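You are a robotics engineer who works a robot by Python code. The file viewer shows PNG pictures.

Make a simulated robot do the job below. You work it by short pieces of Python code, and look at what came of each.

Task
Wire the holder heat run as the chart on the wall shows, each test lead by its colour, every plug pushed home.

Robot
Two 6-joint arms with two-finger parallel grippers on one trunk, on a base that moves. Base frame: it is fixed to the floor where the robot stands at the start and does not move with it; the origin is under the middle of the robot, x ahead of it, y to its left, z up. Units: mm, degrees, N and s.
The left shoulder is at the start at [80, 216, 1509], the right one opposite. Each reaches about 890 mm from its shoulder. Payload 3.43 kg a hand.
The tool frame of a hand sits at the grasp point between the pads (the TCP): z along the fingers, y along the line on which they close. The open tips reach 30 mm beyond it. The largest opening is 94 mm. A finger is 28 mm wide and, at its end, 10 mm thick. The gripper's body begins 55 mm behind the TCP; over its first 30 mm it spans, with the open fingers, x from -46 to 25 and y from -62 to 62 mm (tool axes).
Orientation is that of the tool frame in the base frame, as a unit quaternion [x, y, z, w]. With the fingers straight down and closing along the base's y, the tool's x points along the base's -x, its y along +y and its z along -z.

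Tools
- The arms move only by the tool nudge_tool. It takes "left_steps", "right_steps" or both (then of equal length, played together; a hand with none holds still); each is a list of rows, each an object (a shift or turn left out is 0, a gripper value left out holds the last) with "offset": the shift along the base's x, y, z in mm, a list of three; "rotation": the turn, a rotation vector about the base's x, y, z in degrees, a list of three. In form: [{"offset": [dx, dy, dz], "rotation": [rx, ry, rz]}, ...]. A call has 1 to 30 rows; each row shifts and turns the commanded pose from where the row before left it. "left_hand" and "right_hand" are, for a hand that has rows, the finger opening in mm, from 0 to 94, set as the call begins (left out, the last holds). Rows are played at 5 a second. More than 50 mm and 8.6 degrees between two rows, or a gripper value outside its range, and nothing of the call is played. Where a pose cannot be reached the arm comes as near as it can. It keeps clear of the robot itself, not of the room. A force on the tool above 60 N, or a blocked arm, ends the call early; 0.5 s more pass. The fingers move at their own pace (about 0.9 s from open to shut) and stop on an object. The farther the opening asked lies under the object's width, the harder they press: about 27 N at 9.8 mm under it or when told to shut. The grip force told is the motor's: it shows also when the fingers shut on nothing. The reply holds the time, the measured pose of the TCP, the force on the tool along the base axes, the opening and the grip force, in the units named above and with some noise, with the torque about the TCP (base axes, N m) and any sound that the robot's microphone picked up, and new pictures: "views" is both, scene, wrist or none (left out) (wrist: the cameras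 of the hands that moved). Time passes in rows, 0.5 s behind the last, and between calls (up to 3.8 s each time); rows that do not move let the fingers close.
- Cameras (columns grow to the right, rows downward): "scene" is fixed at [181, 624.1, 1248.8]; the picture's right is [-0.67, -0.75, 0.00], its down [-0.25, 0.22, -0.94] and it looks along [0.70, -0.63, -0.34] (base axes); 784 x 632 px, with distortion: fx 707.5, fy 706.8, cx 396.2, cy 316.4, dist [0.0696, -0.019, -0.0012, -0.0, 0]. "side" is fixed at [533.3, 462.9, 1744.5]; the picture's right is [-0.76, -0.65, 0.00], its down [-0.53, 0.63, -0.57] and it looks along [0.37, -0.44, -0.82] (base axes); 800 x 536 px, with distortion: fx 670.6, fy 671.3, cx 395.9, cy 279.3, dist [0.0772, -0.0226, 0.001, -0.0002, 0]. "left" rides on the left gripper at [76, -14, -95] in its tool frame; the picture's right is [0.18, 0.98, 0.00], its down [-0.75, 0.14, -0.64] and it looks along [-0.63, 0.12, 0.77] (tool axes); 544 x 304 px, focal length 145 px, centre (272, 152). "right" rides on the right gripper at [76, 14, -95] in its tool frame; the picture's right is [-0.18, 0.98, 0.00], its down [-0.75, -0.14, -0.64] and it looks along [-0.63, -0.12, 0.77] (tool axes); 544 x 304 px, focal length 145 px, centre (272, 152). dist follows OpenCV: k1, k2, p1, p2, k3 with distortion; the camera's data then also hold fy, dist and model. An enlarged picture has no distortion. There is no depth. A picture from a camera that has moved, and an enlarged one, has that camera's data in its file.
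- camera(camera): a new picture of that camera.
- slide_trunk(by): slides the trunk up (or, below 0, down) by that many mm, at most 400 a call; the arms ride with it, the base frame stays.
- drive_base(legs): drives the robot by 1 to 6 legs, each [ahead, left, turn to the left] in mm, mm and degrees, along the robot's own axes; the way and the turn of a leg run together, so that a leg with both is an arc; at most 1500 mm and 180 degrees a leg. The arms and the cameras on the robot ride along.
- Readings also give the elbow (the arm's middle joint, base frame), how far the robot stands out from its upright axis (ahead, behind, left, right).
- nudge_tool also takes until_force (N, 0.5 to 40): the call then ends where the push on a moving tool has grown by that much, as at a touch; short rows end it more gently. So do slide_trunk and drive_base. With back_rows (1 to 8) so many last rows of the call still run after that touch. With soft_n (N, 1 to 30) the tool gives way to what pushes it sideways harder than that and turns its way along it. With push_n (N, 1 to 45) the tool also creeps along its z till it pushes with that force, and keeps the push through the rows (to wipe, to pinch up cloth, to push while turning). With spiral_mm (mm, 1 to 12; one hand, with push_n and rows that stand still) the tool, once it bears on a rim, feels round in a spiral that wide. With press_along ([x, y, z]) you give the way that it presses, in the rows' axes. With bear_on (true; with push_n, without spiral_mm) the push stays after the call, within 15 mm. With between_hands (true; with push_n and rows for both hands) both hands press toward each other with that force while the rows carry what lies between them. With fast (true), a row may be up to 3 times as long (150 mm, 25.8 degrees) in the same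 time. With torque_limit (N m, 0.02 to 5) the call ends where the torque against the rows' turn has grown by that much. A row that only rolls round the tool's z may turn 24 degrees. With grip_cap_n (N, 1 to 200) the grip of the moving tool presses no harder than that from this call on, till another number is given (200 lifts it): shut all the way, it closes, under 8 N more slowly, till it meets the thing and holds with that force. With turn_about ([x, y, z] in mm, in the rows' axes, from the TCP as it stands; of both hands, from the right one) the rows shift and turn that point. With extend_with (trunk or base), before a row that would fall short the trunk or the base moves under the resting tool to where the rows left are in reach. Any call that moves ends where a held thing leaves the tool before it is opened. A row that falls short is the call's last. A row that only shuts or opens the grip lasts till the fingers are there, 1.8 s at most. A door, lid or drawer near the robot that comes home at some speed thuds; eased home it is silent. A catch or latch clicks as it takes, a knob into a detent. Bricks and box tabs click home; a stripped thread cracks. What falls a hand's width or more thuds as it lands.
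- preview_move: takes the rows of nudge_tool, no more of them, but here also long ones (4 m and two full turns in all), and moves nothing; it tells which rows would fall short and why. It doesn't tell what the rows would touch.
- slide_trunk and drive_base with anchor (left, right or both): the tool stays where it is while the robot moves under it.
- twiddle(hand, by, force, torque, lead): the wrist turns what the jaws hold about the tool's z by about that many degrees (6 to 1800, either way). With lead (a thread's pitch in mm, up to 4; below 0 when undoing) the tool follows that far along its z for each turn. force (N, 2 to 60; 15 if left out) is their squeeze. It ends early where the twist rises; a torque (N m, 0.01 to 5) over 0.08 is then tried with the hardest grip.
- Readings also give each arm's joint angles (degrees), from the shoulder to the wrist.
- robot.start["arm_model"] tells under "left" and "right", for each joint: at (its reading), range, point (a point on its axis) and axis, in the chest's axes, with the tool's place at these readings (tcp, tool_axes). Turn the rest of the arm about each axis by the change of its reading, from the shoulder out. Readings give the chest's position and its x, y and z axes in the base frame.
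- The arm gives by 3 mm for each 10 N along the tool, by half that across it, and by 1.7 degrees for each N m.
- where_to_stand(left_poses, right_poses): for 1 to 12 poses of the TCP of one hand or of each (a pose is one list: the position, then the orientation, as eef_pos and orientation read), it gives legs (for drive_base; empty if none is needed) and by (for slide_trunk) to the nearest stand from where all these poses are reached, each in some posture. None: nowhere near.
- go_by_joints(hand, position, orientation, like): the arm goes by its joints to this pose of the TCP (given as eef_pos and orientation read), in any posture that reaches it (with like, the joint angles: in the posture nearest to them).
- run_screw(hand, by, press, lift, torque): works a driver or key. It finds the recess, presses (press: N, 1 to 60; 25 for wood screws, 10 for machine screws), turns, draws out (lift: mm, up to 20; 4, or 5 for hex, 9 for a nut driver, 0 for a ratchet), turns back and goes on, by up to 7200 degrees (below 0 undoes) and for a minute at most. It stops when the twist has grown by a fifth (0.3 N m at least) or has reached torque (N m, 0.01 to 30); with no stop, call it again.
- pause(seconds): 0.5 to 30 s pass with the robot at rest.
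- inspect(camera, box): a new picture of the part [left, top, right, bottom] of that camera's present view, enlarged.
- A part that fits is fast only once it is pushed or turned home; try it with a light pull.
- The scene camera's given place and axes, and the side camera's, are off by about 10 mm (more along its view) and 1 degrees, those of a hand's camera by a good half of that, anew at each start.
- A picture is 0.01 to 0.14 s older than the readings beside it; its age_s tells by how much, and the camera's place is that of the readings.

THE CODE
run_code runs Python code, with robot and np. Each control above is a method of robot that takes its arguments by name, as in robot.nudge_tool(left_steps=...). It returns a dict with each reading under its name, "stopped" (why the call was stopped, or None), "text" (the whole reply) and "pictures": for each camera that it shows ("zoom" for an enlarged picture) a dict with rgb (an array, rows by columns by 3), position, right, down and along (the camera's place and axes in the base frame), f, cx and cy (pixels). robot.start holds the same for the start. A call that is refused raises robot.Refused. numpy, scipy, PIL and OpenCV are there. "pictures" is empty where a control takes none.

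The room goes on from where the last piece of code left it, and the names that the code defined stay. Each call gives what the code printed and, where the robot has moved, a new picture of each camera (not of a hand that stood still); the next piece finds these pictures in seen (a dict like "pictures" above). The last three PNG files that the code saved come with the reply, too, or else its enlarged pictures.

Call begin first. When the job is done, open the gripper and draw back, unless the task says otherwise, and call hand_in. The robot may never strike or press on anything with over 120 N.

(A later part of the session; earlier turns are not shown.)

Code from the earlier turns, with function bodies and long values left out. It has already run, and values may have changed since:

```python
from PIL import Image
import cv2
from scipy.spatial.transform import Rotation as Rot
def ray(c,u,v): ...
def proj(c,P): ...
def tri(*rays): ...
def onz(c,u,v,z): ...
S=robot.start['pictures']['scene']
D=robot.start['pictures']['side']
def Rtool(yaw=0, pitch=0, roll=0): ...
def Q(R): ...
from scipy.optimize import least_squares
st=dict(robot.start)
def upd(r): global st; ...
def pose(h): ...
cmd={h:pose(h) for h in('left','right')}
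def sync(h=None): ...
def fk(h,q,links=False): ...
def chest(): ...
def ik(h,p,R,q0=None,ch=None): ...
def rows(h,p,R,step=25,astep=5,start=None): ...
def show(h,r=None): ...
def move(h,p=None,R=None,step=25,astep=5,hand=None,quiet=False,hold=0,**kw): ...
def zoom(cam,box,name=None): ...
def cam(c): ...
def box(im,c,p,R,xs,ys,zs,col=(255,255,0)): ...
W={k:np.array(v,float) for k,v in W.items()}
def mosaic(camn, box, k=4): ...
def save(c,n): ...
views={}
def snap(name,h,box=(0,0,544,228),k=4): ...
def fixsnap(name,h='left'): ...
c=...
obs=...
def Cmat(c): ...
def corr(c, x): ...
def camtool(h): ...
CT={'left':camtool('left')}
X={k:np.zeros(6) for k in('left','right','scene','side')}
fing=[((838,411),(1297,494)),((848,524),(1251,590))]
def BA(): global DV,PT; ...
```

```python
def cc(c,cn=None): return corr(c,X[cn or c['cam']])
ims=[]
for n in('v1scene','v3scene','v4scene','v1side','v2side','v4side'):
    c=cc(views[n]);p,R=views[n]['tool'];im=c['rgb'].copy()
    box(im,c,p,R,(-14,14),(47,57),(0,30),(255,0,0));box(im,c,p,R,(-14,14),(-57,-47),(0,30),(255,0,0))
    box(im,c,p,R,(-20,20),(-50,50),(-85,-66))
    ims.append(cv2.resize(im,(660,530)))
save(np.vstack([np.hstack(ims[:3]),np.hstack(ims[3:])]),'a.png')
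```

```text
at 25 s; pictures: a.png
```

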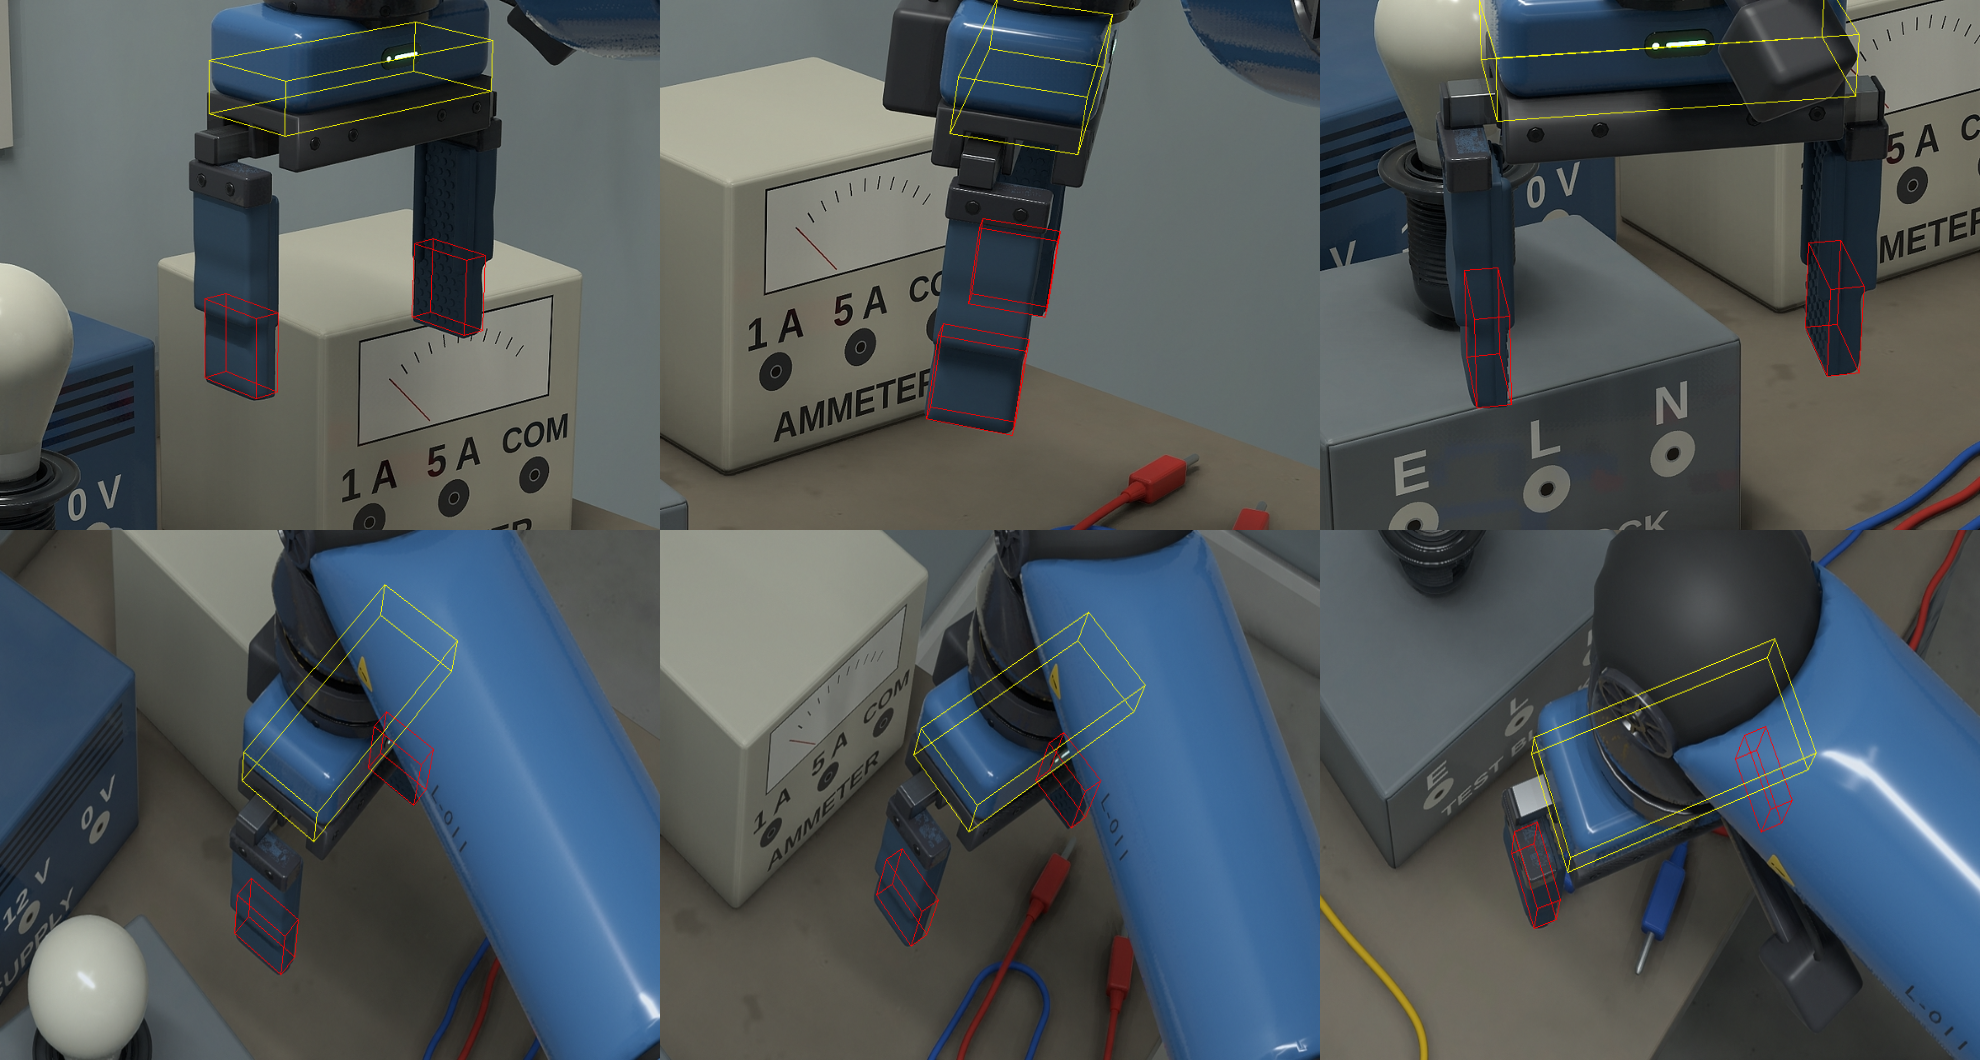

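View /workdir/runs/start0/a.png

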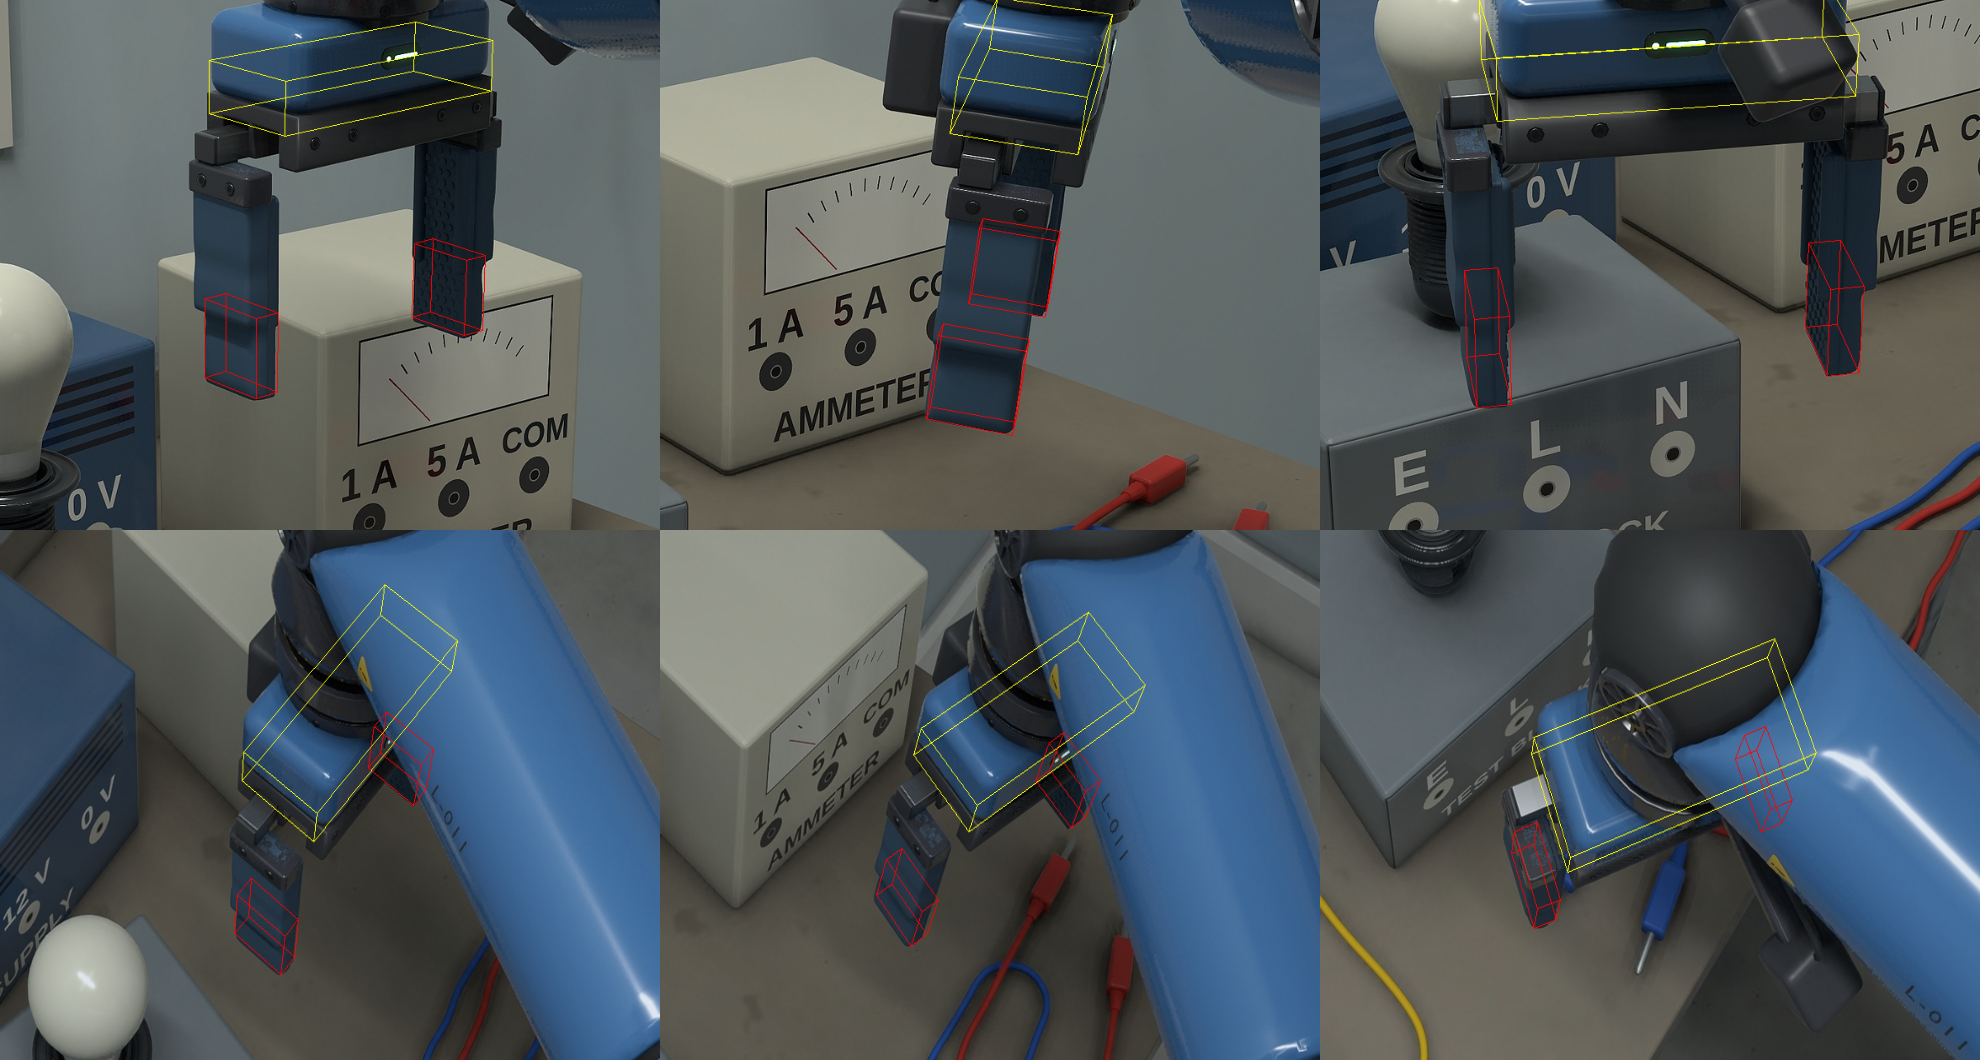

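```python
def vc(n): return corr(views[n],X[views[n]['cam']]+DV.get(n,0))
def crop(c,u,hw,hh=None,k=3):
    hh=hh or hw;x0,y0=int(u[0]-hw),int(u[1]-hh)
    M=np.array([[k,0,-k*x0],[0,k,-k*y0]],float)
    d=dict(c);d['rgb']=cv2.warpAffine(c['rgb'],M,(int(2*hw*k),int(2*hh*k)),flags=cv2.INTER_CUBIC);d['f']=c['f']*k;d['cx']=(c['cx']-x0)*k;d['cy']=(c['cy']-y0)*k
    return d
def ortho(c,z,x0,x1,y0,y1,s=6):
    # top view: up = +x, left = +y
    xs=np.arange(x1,x0,-1/s);ys=np.arange(y1,y0,-1/s);Xg,Yg=np.meshgrid(xs,ys,indexing='ij')
    P=np.stack([Xg,Yg,np.full_like(Xg,z)],-1)-c['position'];zz=P@c['along']
    u=c['f']*(P@c['right'])/zz+c['cx'];v=c['f']*(P@c['down'])/zz+c['cy']
    im=cv2.remap(c['rgb'],u.astype(np.float32),v.astype(np.float32),cv2.INTER_CUBIC)
    for x in range(int(np.ceil(x0/10))*10,int(x1)+1,10):
        r_=int((x1-x)*s);cv2.line(im,(0,r_),(12,r_),(255,255,0),1);cv2.putText(im,str(x),(14,r_+4),0,.4,(255,255,0),1)
    for y in range(int(np.ceil(y0/10))*10,int(y1)+1,10):
        c_=int((y1-y)*s);cv2.line(im,(c_,0),(c_,12),(255,255,0),1);cv2.putText(im,str(y),(c_-12,26),0,.4,(255,255,0),1)
    return im
save(np.hstack([ortho(vc('v4'),765.5,650,750,130,230,8),ortho(vc('v2'),765.5,670,780,-220,-120,8)[:800]]),'a.png')
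save(zoom('scene',[335,470,435,545]),'b.png');views['bz']=dict(zoom('scene',[335,470,435,545]),cam='scene')
```

```text
at 25 s; pictures: a.png, b.png
```

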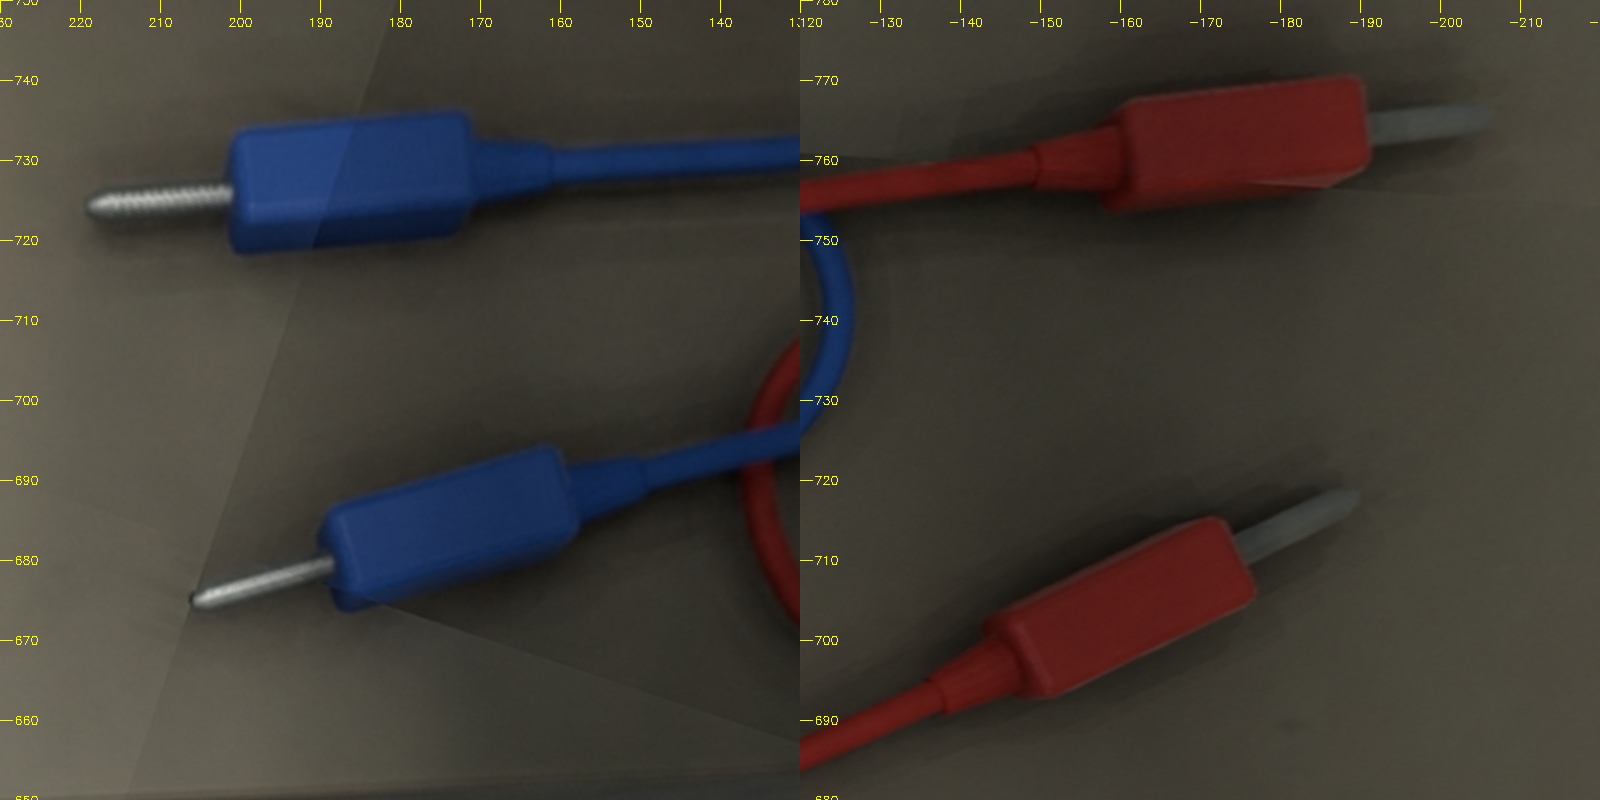

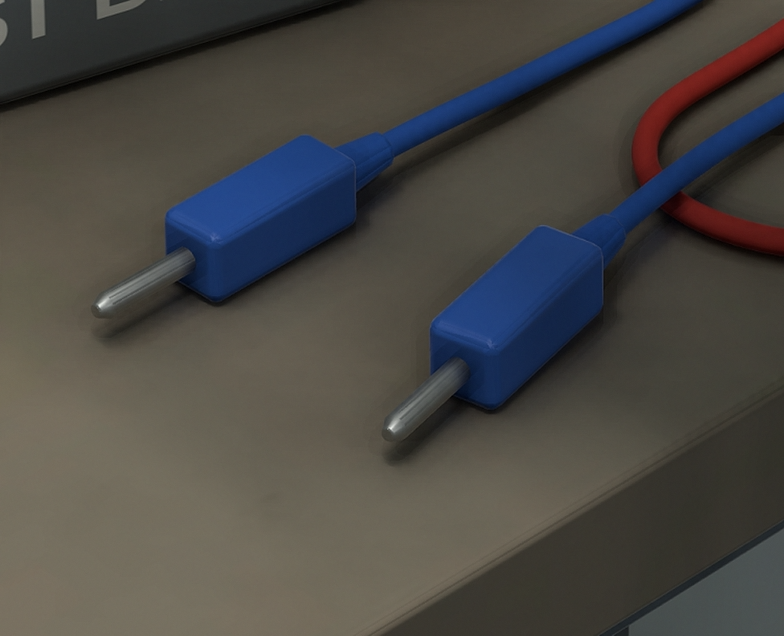

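```python
for k in W: W[k]=PT[k].copy()
YAW={'12V':2.9,'0V':2.9,'5A':-5.5,'COM':-5.5,'L':-10.8,'N':-10.8}
TZ=759.3
def uv(y): return np.array([np.cos(np.radians(y)),np.sin(np.radians(y)),0])
print(onz(cc(views['sC']),93,121,765.5),onz(cc(views['sC']),202,88,765.5),onz(cc(views['sC']),149,178,765.5),onz(cc(views['sC']),261,142,765.5))
plugs={'b1':(np.array([724.2,219.1,765.5]),95.3),'b2':(np.array([675.1,206,765.5]),106.0),'r1':(np.array([765.7,-206.5,765.5]),-84),'r2':(np.array([718.2,-189.3,765.5]),-65),'y1':(np.array([1075,325,765.5]),0),'y2':(np.array([1072,280,765.5]),0)}
def tcp_for(tip,yaw,tilt,back=37,zt=22):
    R=Rtool(yaw,tilt);return np.array(tip)-uv(yaw)*back-R[:,2]*zt,R
c0,C0=chest()
for dx,dy,dz in [(0,0,-100),(60,0,-150),(60,-100,-150)]:
  print('chest',dx,dy,dz)
  for h in('left','right'):
    for n,(tip,yw) in list(plugs.items())+[(k,(W[k],YAW[k])) for k in YAW]:
        p,R=tcp_for(tip,yw,15);q,e=ik(h,p,R,ch=(c0+[dx,dy,dz],C0));q2,e2=ik(h,p+[0,0,130],R,q0=q,ch=(c0+[dx,dy,dz],C0))
        print(' ',h,n,q.round(),round(e),q2.round(),round(e2))
```

```text
[1065.1  322.4  765.5] [1063.6  278.8  765.5] [1008.7  324.   765.5] [1007.3  280.4  765.5]
chest 0 0 -100
  left b1 [-14.   3.   0.  85. -14. -93. 109.] 0 [ -14.    4.    0.  108.  -16. -115.  103.] 3
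  left b2 [-16.  -1.   0.  90. -13. -97. 122.] 0 [ -16.   -2.    0.  113.  -14. -115.  117.] 16
  left r1 [-40.  28.   0.  51.  11. -68. -47.] 0 [-40.  25.   0.  79.  10. -93. -42.] 0
  left r2 [-45.  15.   0.  70.   5. -71. -20.] 0 [-45.  15.   0.  94.   5. -94. -18.] 0
  left y1 [ 11.  49.   0.  12.   3. -41. -12.] 47 [ 11.  53.   0.  29.   3. -67. -11.] 0
  left y2 [  7.  49.   0.  12.   2. -41.  -7.] 40 [  7.  48.   0.  37.   2. -70.  -7.] 0
  left 12V [-14.  24.   0.  63.  -5. -73.  18.] 0 [-14.  25.   0.  85.  -4. -96.  16.] 0
  left 0V [-20.  29.   0.  56.  -6. -71.  25.] 0 [-20.  29.   0.  80.  -6. -94.  22.] 0
  left 5A [-37.  31.   0.  52.  -8. -71.  34.] 0 [-37.  30.   0.  77.  -8. -94.  30.] 0
  left COM [-41.  38.   0.  39. -10. -66.  39.] 0 [-41.  35.   0.  69.  -9. -91.  35.] 0
  left L [ -4.  -7.   0. 103.   2. -81.  -7.] 0 [  -4.   -3.    0.  123.    2. -105.   -6.] 0
  left N [-13.  -7.   0. 103.  -1. -81.   2.] 0 [ -13.   -3.    0.  123.   -1. -105.    2.] 0
  right b1 [-43.  27.   0.  52.  13. -70. -56.] 0 [-43.  24.   0.  80.  12. -94. -50.] 0
  right b2 [-45.  20.   0.  62.  14. -76. -64.] 0 [-45.  19.   0.  87.  13. -99. -58.] 0
  right r1 [-16.   8.   0.  80. -15. -90. 100.] 0 [ -16.    9.    0.  102.  -16. -112.   93.] 0
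  right r2 [-21.  -4.   0.  93. -15. -88.  86.] 0 [ -21.   -2.    0.  115.  -16. -111.   79.] 0
  right y1 [-41.  54.   0.  12. -10. -33.  45.] 194 [-41.  62.   0.  12. -10. -43.  44.] 143
  right y2 [-39.  53.   0.  12. -10. -34.  43.] 170 [-39.  62.   0.  12. -10. -45.  42.] 118
  right 12V [-33.  48.   0.  20.  -9. -55.  34.] 0 [-33.  39.   0.  61.  -7. -87.  29.] 0
  right 0V [-27.  36.   0.  43.  -7. -66.  26.] 0 [-27.  34.   0.  71.  -6. -91.  23.] 0
  right 5A [-15.  13.   0.  80.  -5. -79.  21.] 0 [ -15.   16.    0.  100.   -5. -101.   19.] 0
  right COM [ -9.  11.   0.  83.  -4. -79.  14.] 0 [  -9.   14.    0.  102.   -4. -102.   13.] 0
  right L [-53.  28.   0.  57. -14. -78.  65.] 0 [ -53.   28.    0.   80.  -14. -101.   60.] 0
  right N [-50.  19.   0.  71. -13. -83.  61.] 0 [ -50.   21.    0.   91.  -13. -105.   56.] 0
chest 60 0 -150
  left b1 [ -16.   -6.    0.  105.  -14. -104.  109.] 0 [ -16.   -7.    0.  126.  -17. -115.  103.] 35
  left b2 [ -20.  -11.    0.  109.  -13. -107.  123.] 0 [ -19.  -14.    0.  132.  -15. -115.  118.] 44
  left r1 [-45.  17.   0.  76.   9. -82. -39.] 0 [ -45.   20.    0.   96.   10. -104.  -36.] 0
  left r2 [-52.   7.   0.  90.   3. -82. -13.] 0 [ -52.   11.    0.  108.    3. -105.  -12.] 0
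  left y1 [ 12.  38.   0.  41.   3. -65. -12.] 0 [ 12.  36.   0.  69.   3. -90. -11.] 0
  left y2 [  7.  36.   0.  46.   2. -67.  -7.] 0 [  7.  34.   0.  72.   2. -91.  -7.] 0
  left 12V [-16.  14.   0.  88.  -5. -87.  19.] 0 [ -16.   19.    0.  104.   -5. -109.   17.] 0
  left 0V [-23.  18.   0.  82.  -7. -87.  26.] 0 [ -23.   23.    0.   99.   -7. -108.   23.] 0
  left 5A [-41.  21.   0.  78.  -9. -86.  36.] 0 [ -41.   25.    0.   95.   -9. -107.   32.] 0
  left COM [-46.  26.   0.  69. -10. -84.  41.] 0 [ -46.   30.    0.   87.  -10. -105.   37.] 0
  left L [ -5. -16.   0. 120.   1. -89.  -6.] 0 [  -5.   -8.    0.  138.    2. -115.   -5.] 1
  left N [-16. -16.   0. 120.  -1. -89.   5.] 0 [ -16.   -8.    0.  138.   -2. -115.    5.] 1
  right b1 [-49.  17.   0.  77.  11. -83. -47.] 0 [ -49.   19.    0.   96.   11. -105.  -43.] 0
  right b2 [-51.  12.   0.  83.  12. -87. -55.] 0 [ -51.   15.    0.  102.   13. -109.  -50.] 0
  right r1 [ -18.   -2.    0.  100.  -15. -101.   99.] 0 [ -18.   -1.    0.  121.  -17. -115.   93.] 26
  right r2 [-25. -13.   0. 111. -15. -98.  88.] 0 [ -25.  -11.    0.  131.  -17. -115.   81.] 17
  right y1 [-44.  56.   0.  12. -11. -39.  49.] 137 [-44.  66.   0.  12. -11. -52.  47.] 94
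  right y2 [-42.  56.   0.  12. -11. -41.  46.] 112 [-42.  65.   0.  12. -10. -55.  45.] 69
  right 12V [-36.  29.   0.  65.  -8. -81.  33.] 0 [ -36.   32.    0.   83.   -8. -102.   30.] 0
  right 0V [-30.  23.   0.  74.  -7. -84.  27.] 0 [ -30.   27.    0.   91.   -7. -105.   25.] 0
  right 5A [-17.   4.   0. 100.  -6. -90.  22.] 0 [ -17.   11.    0.  116.   -6. -113.   19.] 0
  right COM [-10.   2.   0. 103.  -4. -90.  15.] 0 [ -10.    9.    0.  119.   -4. -113.   13.] 0
  right L [-58.  21.   0.  78. -14. -93.  67.] 0 [ -58.   25.    0.   94.  -15. -113.   62.] 0
  right N [-56.  13.   0.  89. -14. -95.  64.] 0 [ -56.   18.    0.  105.  -15. -115.   59.] 5
chest 60 -100 -150
  left b1 [  2.  -8.   0. 107. -15. -99.  91.] 0 [   2.   -7.    0.  127.  -17. -115.   85.] 20
  left b2 [   0.  -14.    0.  111.  -15. -102.  103.] 0 [   1.  -14.    0.  133.  -17. -115.   97.] 28
  left r1 [-34.   6.   0.  91.  11. -87. -49.] 0 [ -34.   10.    0.  109.   12. -109.  -44.] 0
  left r2 [-41.  -4.   0. 103.   6. -85. -24.] 0 [ -41.    0.    0.  122.    6. -108.  -21.] 0
  left y1 [ 21.  53.   0.  12.   7. -51. -25.] 2 [ 21.  42.   0.  59.   5. -86. -21.] 0
  left y2 [ 17.  42.   0.  34.   5. -62. -19.] 0 [ 17.  38.   0.  65.   4. -89. -16.] 0
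  left 12V [ -3.  11.   0.  91.  -2. -88.   6.] 0 [  -3.   17.    0.  108.   -2. -110.    5.] 0
  left 0V [-11.  13.   0.  89.  -4. -87.  14.] 0 [ -11.   18.    0.  105.   -4. -109.   12.] 0
  left 5A [-31.  11.   0.  92.  -7. -89.  25.] 0 [ -31.   17.    0.  108.   -7. -111.   23.] 0
  left COM [-37.  15.   0.  87.  -8. -88.  31.] 0 [ -37.   20.    0.  103.   -8. -110.   28.] 0
  left L [ 17. -14.   0. 119.   7. -91. -27.] 0 [  17.   -7.    0.  137.    8. -115.  -24.] 5
  left N [  7. -17.   0. 121.   4. -90. -17.] 0 [   7.  -10.    0.  139.    5. -115.  -15.] 2
  right b1 [-56.  32.   0.  52.  10. -73. -42.] 0 [-56.  32.   0.  76.  10. -96. -38.] 0
  right b2 [-58.  27.   0.  62.  11. -78. -50.] 0 [ -58.   28.    0.   83.   11. -101.  -45.] 0
  right r1 [ -33.    5.    0.   92.  -14. -104.  114.] 0 [ -33.    4.    0.  114.  -16. -115.  108.] 35
  right r2 [ -41.   -4.    0.  103.  -15. -102.  103.] 0 [ -41.   -4.    0.  124.  -17. -115.   97.] 30
  right y1 [-49.  57.   0.  12. -12. -36.  53.] 194 [-49.  66.   0.  12. -11. -45.  52.] 151
  right y2 [-47.  57.   0.  12. -11. -37.  51.] 166 [-47.  66.   0.  12. -11. -48.  50.] 123
  right 12V [-44.  45.   0.  36. -10. -70.  44.] 0 [-44.  43.   0.  63. -10. -95.  39.] 0
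  right 0V [-39.  34.   0.  55.  -9. -78.  37.] 0 [ -39.   36.    0.   76.   -9. -100.   34.] 0
  right 5A [-30.  10.   0.  92.  -9. -90.  35.] 0 [ -30.   16.    0.  108.   -9. -112.   31.] 0
  right COM [-25.   6.   0.  97.  -7. -91.  29.] 0 [ -25.   13.    0.  114.   -8. -113.   26.] 0
  right L [-64.  39.   0.  48. -15. -83.  75.] 0 [ -64.   39.    0.   70.  -15. -105.   70.] 0
  right N [-62.  28.   0.  66. -14. -90.  72.] 0 [ -62.   31.    0.   84.  -15. -110.   67.] 0
at 25 s; pictures: none, as the robot has not moved
```

```python
import itertools
def gridbox(xs,ys,zs,s=5):
    g=[np.linspace(a,b,max(2,int(abs(b-a)/s)+1)) for a,b in(xs,ys,zs)]
    return np.array(list(itertools.product(*g)))
def gcloud(op,h='left'):
    sy=-1 if h=='left' else 1
    parts={'fing':np.vstack([gridbox((-14,14),(s*op/2,s*(op/2+10)),(5,30)) for s in(1,-1)]+[gridbox((-16,16),(s*op/2,s*(op/2+15)),(-55,5)) for s in(1,-1)]),
    'body':np.vstack([gridbox((-23,24),(-49,49),(-102,-55),8),gridbox((-46,-22),(-18,18),(-102,-61),6),gridbox((-40,40),(-40,40),(-170,-102),12)]),
    'cam':gridbox((58,100),(sy*14-20,sy*14+20),(-125,-74),8)}
    return parts
BOX={'supply':[np.array([951,96.8]),2.9,(0,147),(-98,98),887.5],'amm':[np.array([887,-116]),-5.5,(0,128),(-75,75),899],'block':[np.array([778.3,173.3]),-10.8,(0,128),(-78.5,78.5),843.5]}
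def dists(P):
    out={}
    for n,(o,yw,xs,ys,top) in BOX.items():
        a=uv(yw)[:2];b=uv(yw+90)[:2];x=(P[:,:2]-o)@a;y=(P[:,:2]-o)@b
        d=np.stack([np.maximum(xs[0]-x,x-xs[1]),np.maximum(ys[0]-y,y-ys[1]),P[:,2]-top],1)
        out[n]=(np.linalg.norm(np.maximum(d,0),axis=1)+np.minimum(d.max(1),0)).min()
    o,yw=BOX['block'][:2];cb=o+uv(yw)[:2]*66
    rr=np.linalg.norm(P[:,:2]-cb,axis=1)-32;out['bulb']=np.hypot(np.maximum(rr,0),np.maximum(P[:,2]-983,0)).min()
    out['table']=(P[:,2]-TZ).min();out['wall']=(1115-P[:,0]).min()
    return out
def clear(h,p,R,op=14,q0=None):
    res={}
    for k,G in gcloud(op,h).items():
        d=dists(p+G@R.T);n=min(d,key=d.get);res[k]=(n,round(float(d[n]),1))
        if k=='fing': d.pop('table');n=min(d,key=d.get);res['fing2']=(n,round(float(d[n]),1))
    q,e=ik(h,p,R,q0);T,P=fk(h,q,True);c,C=chest();a=c+C@P[3];b=c+C@P[5]
    d=dists(np.linspace(a,b,15));n=min(d,key=d.get);res['arm']=(n,round(float(d[n])-60));res['ik']=round(e,1);res['q5']=round(q[5])
    return res
def pathcheck(h,wps,op=14,n=5):
    p0,R0=cmd[h]
    for p,R in wps:
        rv=Rot.from_matrix(R@R0.T).as_rotvec();best={}
        for t in np.linspace(0,1,n+1)[1:]:
            r=clear(h,p0+(np.array(p)-p0)*t,Rot.from_rotvec(rv*t).as_matrix()@R0,op)
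            for k,v in r.items():
                if k=='ik':best[k]=max(best.get(k,0),v)
                elif k=='q5':best[k]=min(best.get(k,0),v)
                elif k not in best or v[1]<best[k][1]:best[k]=v
        print(np.array(p),best);p0,R0=np.array(p,float),R
def meas(h,n=4):
    ps=[];qs=[];Fs=[]
    for i in range(n):
        upd(robot.pause(seconds=0.5));ps.append(st[h+'_eef_pos']);qs.append(st[h+'_orientation']);Fs.append(st[h+'_force'])
    meas.F=np.mean(Fs,0);meas.sd=np.std(ps,0)
    return np.mean(ps,0),Rot.from_quat(qs).mean().as_matrix()
r=upd(robot.slide_trunk(by=-70,anchor='left'));show('left',r);print(st['chest position'])
cmd['left']=meas('left',8);print(cmd['left'][0],meas.sd*10,meas.F);sync('right')
def grasp_pose(tip,yaw,tilt,back=37,gap=1.0):
    R=Rtool(yaw,tilt);t=np.radians(tilt)
    zt=30-(TZ+6-(TZ+gap+13.5*np.sin(t)))/np.cos(t)
    tip=np.array([tip[0],tip[1],TZ+6]);return tip-uv(yaw)*back-R[:,2]*zt,R
pg,Rg=grasp_pose(*plugs['r1'],18);print(pg)
wps=[([700,20,930],Rtool(-45,12)),(pg+[0,0,60],Rg),(pg,Rg)];pathcheck('left',wps,94)
```

```text
left t 26.8 p [681.4 202.3 930. ] z [  7.6  -4.7 -99.6] F [-0.3, -0.7, 0.4] T [0.01, -0.02, 0.0] open 94.0 grip 0.0 q [-0.3, -8.2, 0.0, 119.1, 2.7, -106.5, -28.3] 
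[290.6, -0.8, 1418.8]
[681.3 202.3 929.5] [0.4 0.  0.5] [-0.   0.1 -0.1]
[ 760.9 -160.8  793. ]
[700  20 930] {'fing': ('block', 61.7), 'fing2': ('block', 61.7), 'body': ('bulb', 81.2), 'cam': ('bulb', 169.7), 'arm': ('bulb', 149), 'ik': 0, 'q5': -105}
[ 760.9 -160.8  853. ] {'fing': ('amm', 57.1), 'fing2': ('amm', 57.1), 'body': ('amm', 73.5), 'cam': ('block', 129.4), 'arm': ('amm', 140), 'ik': 0, 'q5': -94}
[ 760.9 -160.8  793. ] {'fing': ('table', 0.8), 'fing2': ('amm', 57.1), 'body': ('amm', 72.2), 'cam': ('table', 73.2), 'arm': ('amm', 101), 'ik': 0, 'q5': -72}
at 31 s; pictures: scene, right, side
```

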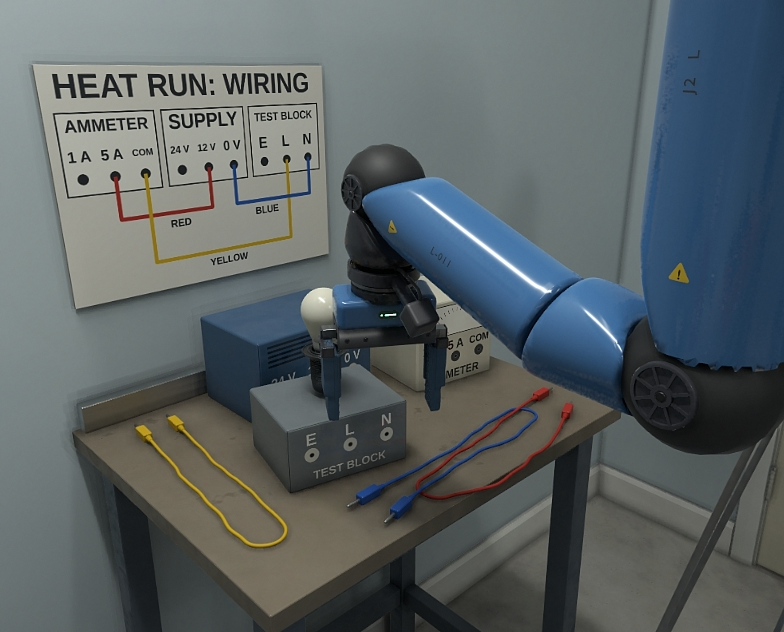

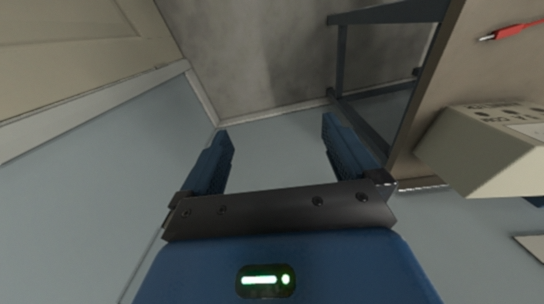

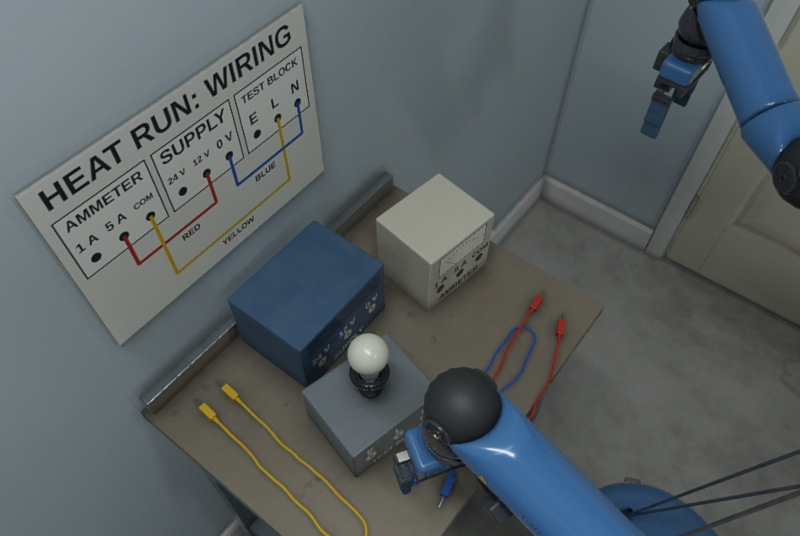

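```python
move('left',*wps[0],quiet=True);move('left',pg+[0,0,45],Rg,hand=36)
def settle(h,p,R,tol=0.35,n=3,quiet=True):
    for i in range(n):
        upd(robot.pause(seconds=0.5));pm,Rm=pose(h);e=np.array(p)-pm;er=Rot.from_matrix(R@Rm.T).as_rotvec(degrees=True)
        if not quiet: print('err',e,er)
        if np.linalg.norm(e)<tol and np.linalg.norm(er)<.25: break
        upd(robot.nudge_tool(**{h+'_steps':[{'offset':e.tolist(),'rotation':er.tolist()}]}))
    cmd[h]=(np.array(p,float),R.copy());upd(robot.pause(seconds=0.5));print('left over',np.array(p)-pose(h)[0],Rot.from_matrix(R@pose(h)[1].T).as_rotvec(degrees=True))
settle('left',pg+[0,0,45],Rg,quiet=False)
def zat(cn,P,hw=None,name=None):
    # corrected enlarged view centred on world point P
    c0=cc(S if cn=='scene' else D,cn) if cn in('scene','side') else cc(cam(cn),cn)
    H,Wd=c0['rgb'].shape[:2];hw=hw or Wd/12;hh=hw*H/Wd;u=proj(c0,P)
    x0=np.clip(u[0]-hw,0,Wd-2*hw);y0=np.clip(u[1]-hh,0,H-2*hh)
    c=cc(zoom(cn,[x0,y0,x0+2*hw,y0+2*hh]),cn);c['cam']=cn
    if name: save(c,name)
    return c
def plugframe(tip,yaw):
    a=uv(yaw);return np.array(tip,float),np.array([a,uv(yaw+90),[0,0,1]]).T
def drawplug(im,c,tip,M,col=(0,255,0)):
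    box(im,c,tip,M,(-48,-18),(-6,6),(-6,6),col);u=proj(c,tip);cv2.circle(im,(int(round(u[0])),int(round(u[1]))),3,col,1)
    cv2.line(im,tuple(int(round(x)) for x in proj(c,tip-M[:,0]*59)),tuple(int(round(x)) for x in proj(c,tip-M[:,0]*48)),col,1)
def over(c,tip,M,k=1,extra=()):
    if k!=1:
        d=dict(c);d['rgb']=cv2.resize(c['rgb'],None,fx=k,fy=k,interpolation=cv2.INTER_CUBIC);d['f']=c['f']*k;d['cx']=(c['cx']+.5)*k-.5;d['cy']=(c['cy']+.5)*k-.5;c=d
    im=c['rgb'].copy()
    if tip is not None: drawplug(im,c,tip,M)
    for P in extra: cv2.drawMarker(im,tuple(int(round(x)) for x in proj(c,P)),(255,0,255),0,14,1)
    return im
tip,M=plugframe(*plugs['r1'])
c=zat('left',tip-M[:,0]*30);save(over(c,tip,M,2),'a.png');print(pose('left')[1].T@(cam('left')['position']-pose('left')[0]))
```

```text
left t 35.2 p [ 761.6 -163.1  838.6] z [  3.4 -30.5 -95.2] F [0.3, 0.2, -0.8] T [-0.02, 0.0, 0.0] open 35.7 grip 0.0 q [-39.0, 24.6, 0.0, 59.3, 13.0, -71.4, -47.4] 
    ["left joints allow a turn about the tool's z of: [120.0, -220.0]"]
err [-0.7  2.  -0.2] [-0.2  0.1 -0.2]
err [-1.3 -0.7  0.5] [-0.2 -0.   0.3]
err [ 2.  -0.9  0.7] [ 0.  -0.2 -0.1]
left over [-0.3  1.3 -1.1] [ 0.1  0.4 -0.2]
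[ 78.5 -14.4 -95.1]
at 39 s; pictures: scene, left, side, a.png
```

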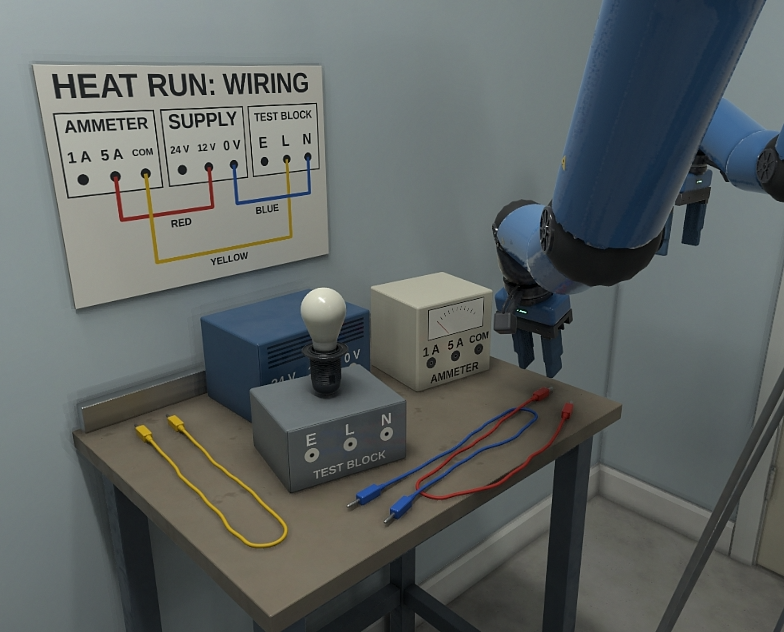

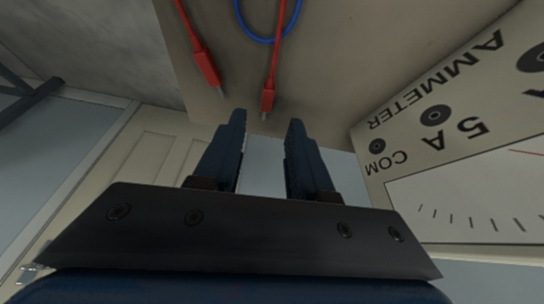

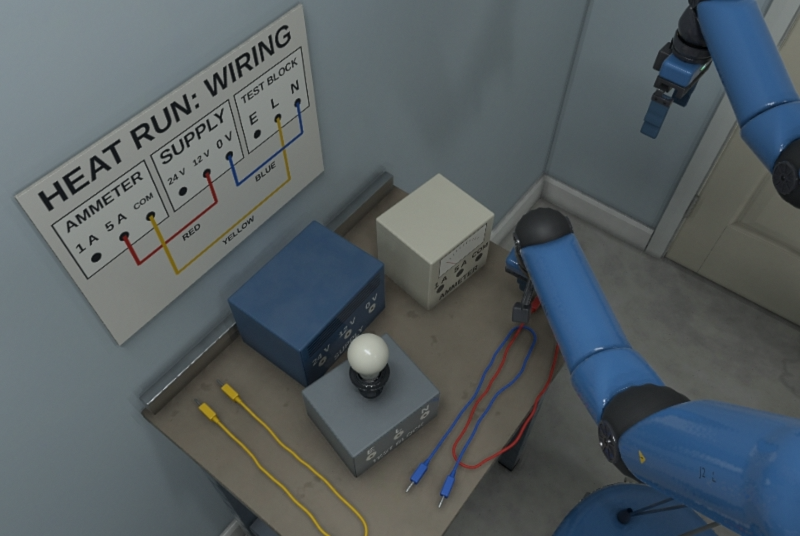

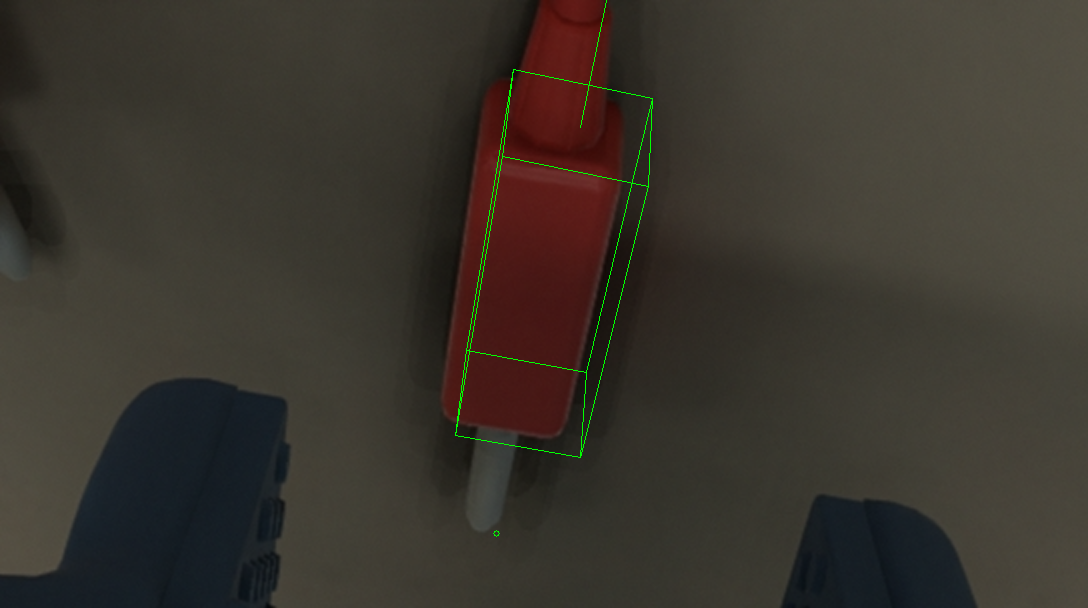

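```python
def rel(h,d,rot=(0,0,0),n=1,quiet=False,hand=None,hold=0,**kw):
    d=np.array(d,float);rot=np.array(rot,float)
    a={h+'_steps':[{'offset':(d/n).tolist(),'rotation':(rot/n).tolist()}]*n+[{'offset':[0,0,0]}]*hold}
    if hand is not None:a[h+'_hand']=hand
    r=upd(robot.nudge_tool(**a,**kw))
    if r['stopped']: cmd[h]=(pose(h)[0],Rot.from_rotvec(np.radians(rot)*0).as_matrix()@cmd[h][1])
    else: cmd[h]=(cmd[h][0]+d,Rot.from_rotvec(np.radians(rot)).as_matrix()@cmd[h][1])
    if not quiet or r['stopped']: show(h,r)
    return r
move('left',pg+[-1.3,0,6],Rg,step=12,hand=28)
r=rel('left',[0,0,-12],n=12,until_force=2.5);print(r['text'])
print('lowest corner z',(pose('left')[0]+pose('left')[1]@[13.5,0,30]))
c=zat('scene',tip-M[:,0]*30,name='a.png')
```

```text
left t 39.8 p [ 759.3 -161.9  800.6] z [  4.1 -30.7 -95.1] F [0.8, -0.2, 0.1] T [0.05, 0.03, -0.03] open 27.8 grip 0.1 q [-39.1, 26.1, 0.0, 49.5, 13.9, -62.9, -49.4] 
    ["left joints allow a turn about the tool's z of: [120.0, -220.0]"]
left t 42.0 p [ 758.  -161.3  792.9] z [  3.6 -30.9 -95. ] F [0.1, 0.1, 1.7] T [0.03, 0.05, 0.01] open 27.8 grip 0.0 q [-39.0, 26.8, 0.0, 47.0, 14.1, -61.2, -49.9] STOP stopped in row 9 (left hand): the force on the tool changed by as much as was asked; the commanded pose now lies on the row's line, as far along as the tool got
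    ["left joints allow a turn about the tool's z of: [120.0, -220.0]", "stopped in row 9 (left hand): the force on the tool changed by as much as was asked; the commanded pose now lies on the row's line, as far along as the tool got"]
time: 42.0
left_eef_pos: [758.0, -161.3, 792.9]
left_orientation: [0.66, 0.734, -0.104, 0.118]
left_force: [0.1, 0.1, 1.7]
left_wrist_torque: [0.03, 0.05, 0.01]
left_opening: 27.8
left_grip_force: 0.0
left_joint angles: [-39.0, 26.8, 0.0, 47.0, 14.1, -61.2, -49.9]
left_elbow: [523.6, 89.4, 1110.6]
right_eef_pos: [771.1, -536.0, 955.8]
right_orientation: [0.004, 1.0, 0.0, -0.001]
right_force: [0.0, 0.5, -0.1]
right_wrist_torque: [-0.02, 0.04, 0.0]
right_opening: 94.1
right_grip_force: 0.1
right_joint angles: [37.9, 27.1, 0.0, 78.4, 0.0, -105.5, -37.9]
right_elbow: [523.7, -338.8, 1112.2]
left joints allow a turn about the tool's z of: [120.0, -220.0]
trunk travel left (down, up): [-750.0, 90.0]
robot x, y, heading: [287.4, -4.0, -0.6]
stands out: [539.0, 373.0, 314.0, 594.0]
chest position: [291.6, -1.4, 1417.9]
chest axes: [[1.0, -0.0063, -0.0001], [0.0063, 1.0, 0.0001], [0.0001, -0.0001, 1.0]]
stopped in row 9 (left hand): the force on the tool changed by as much as was asked; the commanded pose now lies on the row's line, as far along as the tool got
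lowest corner z [ 757.7 -157.8  760.2]
at 42 s; pictures: scene, left, side, a.png
```

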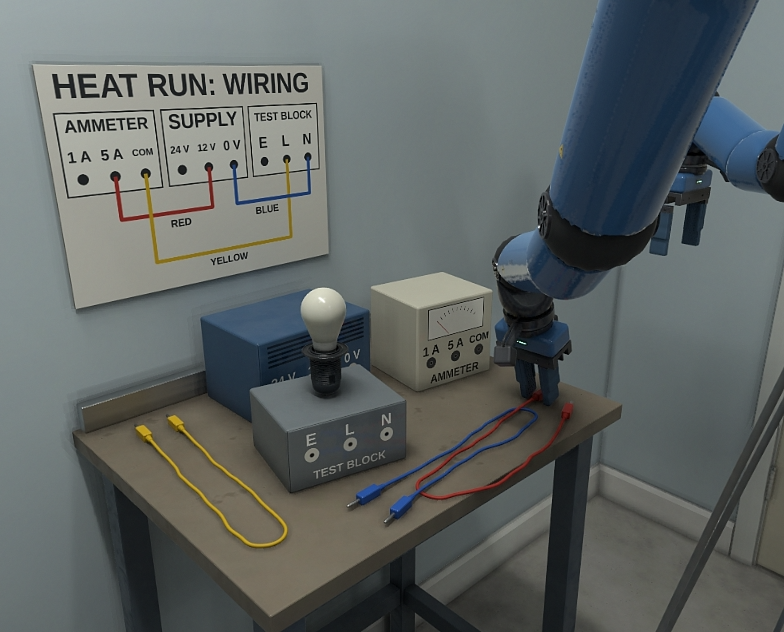

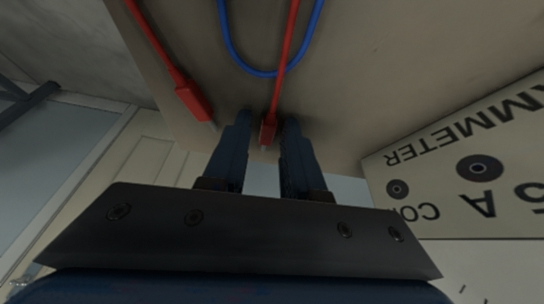

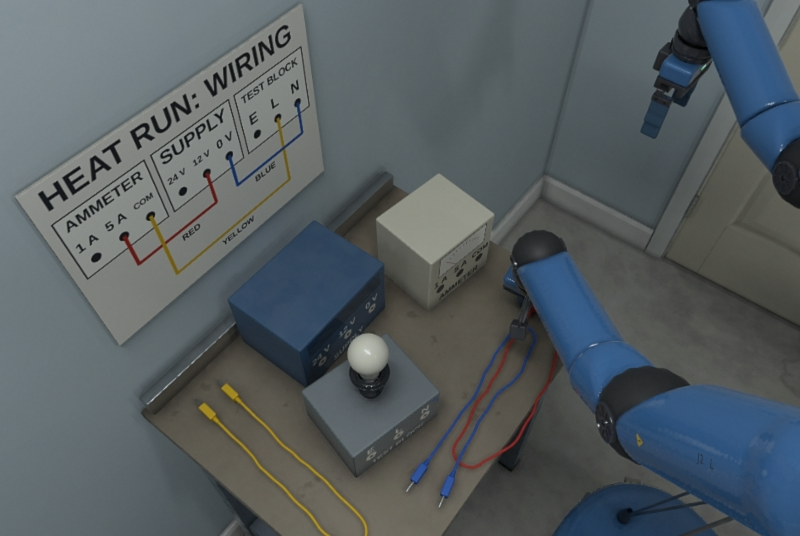

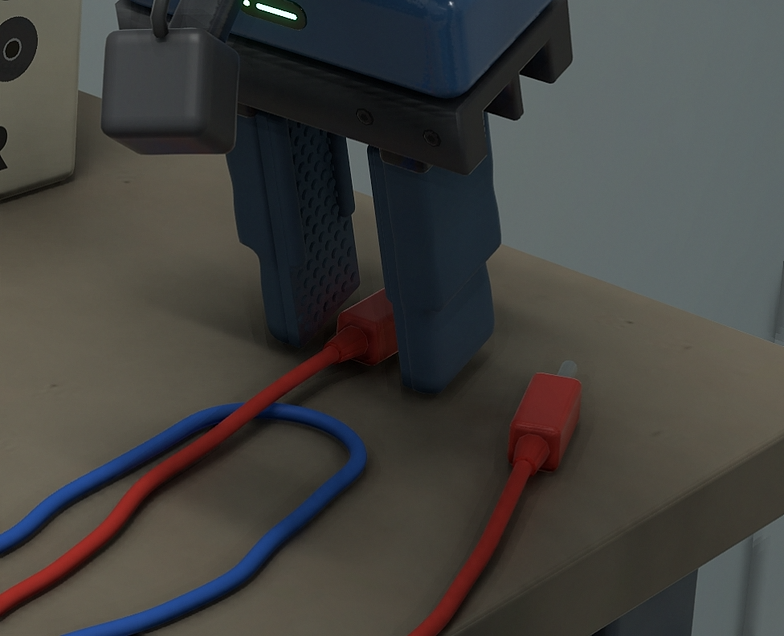

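```python
TZ=760.
rel('left',[0,0,0.8],quiet=True)
r=rel('left',[0,0,0],hand=0,hold=3);pG,RG=pose('left');RG=cmd['left'][1]
def handview(h='left',box=(226,95,316,146)):
    c=zoom(h,box);ct=corr(CT[h],X[h]);d=dict(ct);d.update(rgb=c['rgb'],f=c['f'],cx=c['cx'],cy=c['cy']);return d
# plug frame in the tool: axis pitched by the grasp tilt
def inhand(tilt,tipT):
    M=Rtool(0,tilt).T;return np.array(tipT,float),M
tipT=RG.T@(np.array([tip[0],tip[1],766])-pG);tipT[1]=0;print(tipT)
h1=handview(box=(214,100,322,160));i1=over(h1,*inhand(18,tipT),2)
rel('left',[0,0,40],n=5)
h2=handview(box=(214,100,322,160));save(np.vstack([i1,over(h2,*inhand(18,tipT),2)]),'a.png')
```

```text
left t 43.7 p [ 759.1 -160.5  793.2] z [  4.  -30.7 -95.1] F [-0.3, 1.1, 1.2] T [0.02, -0.03, 0.02] open 11.1 grip 26.8 q [-39.0, 26.9, 0.0, 47.0, 14.1, -61.2, -49.9] 
    ["left joints allow a turn about the tool's z of: [120.0, -220.0]"]
[-35.8   0.   40.2]
left t 45.1 p [ 759.4 -160.3  833.3] z [  4.  -30.7 -95.1] F [0.7, 0.2, -0.7] T [-0.02, -0.01, -0.03] open 11.1 grip 26.7 q [-39.1, 23.6, 0.0, 59.7, 13.1, -70.4, -47.5] 
    ["left joints allow a turn about the tool's z of: [120.0, -220.0]"]
at 45 s; pictures: scene, left, side, a.png
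```

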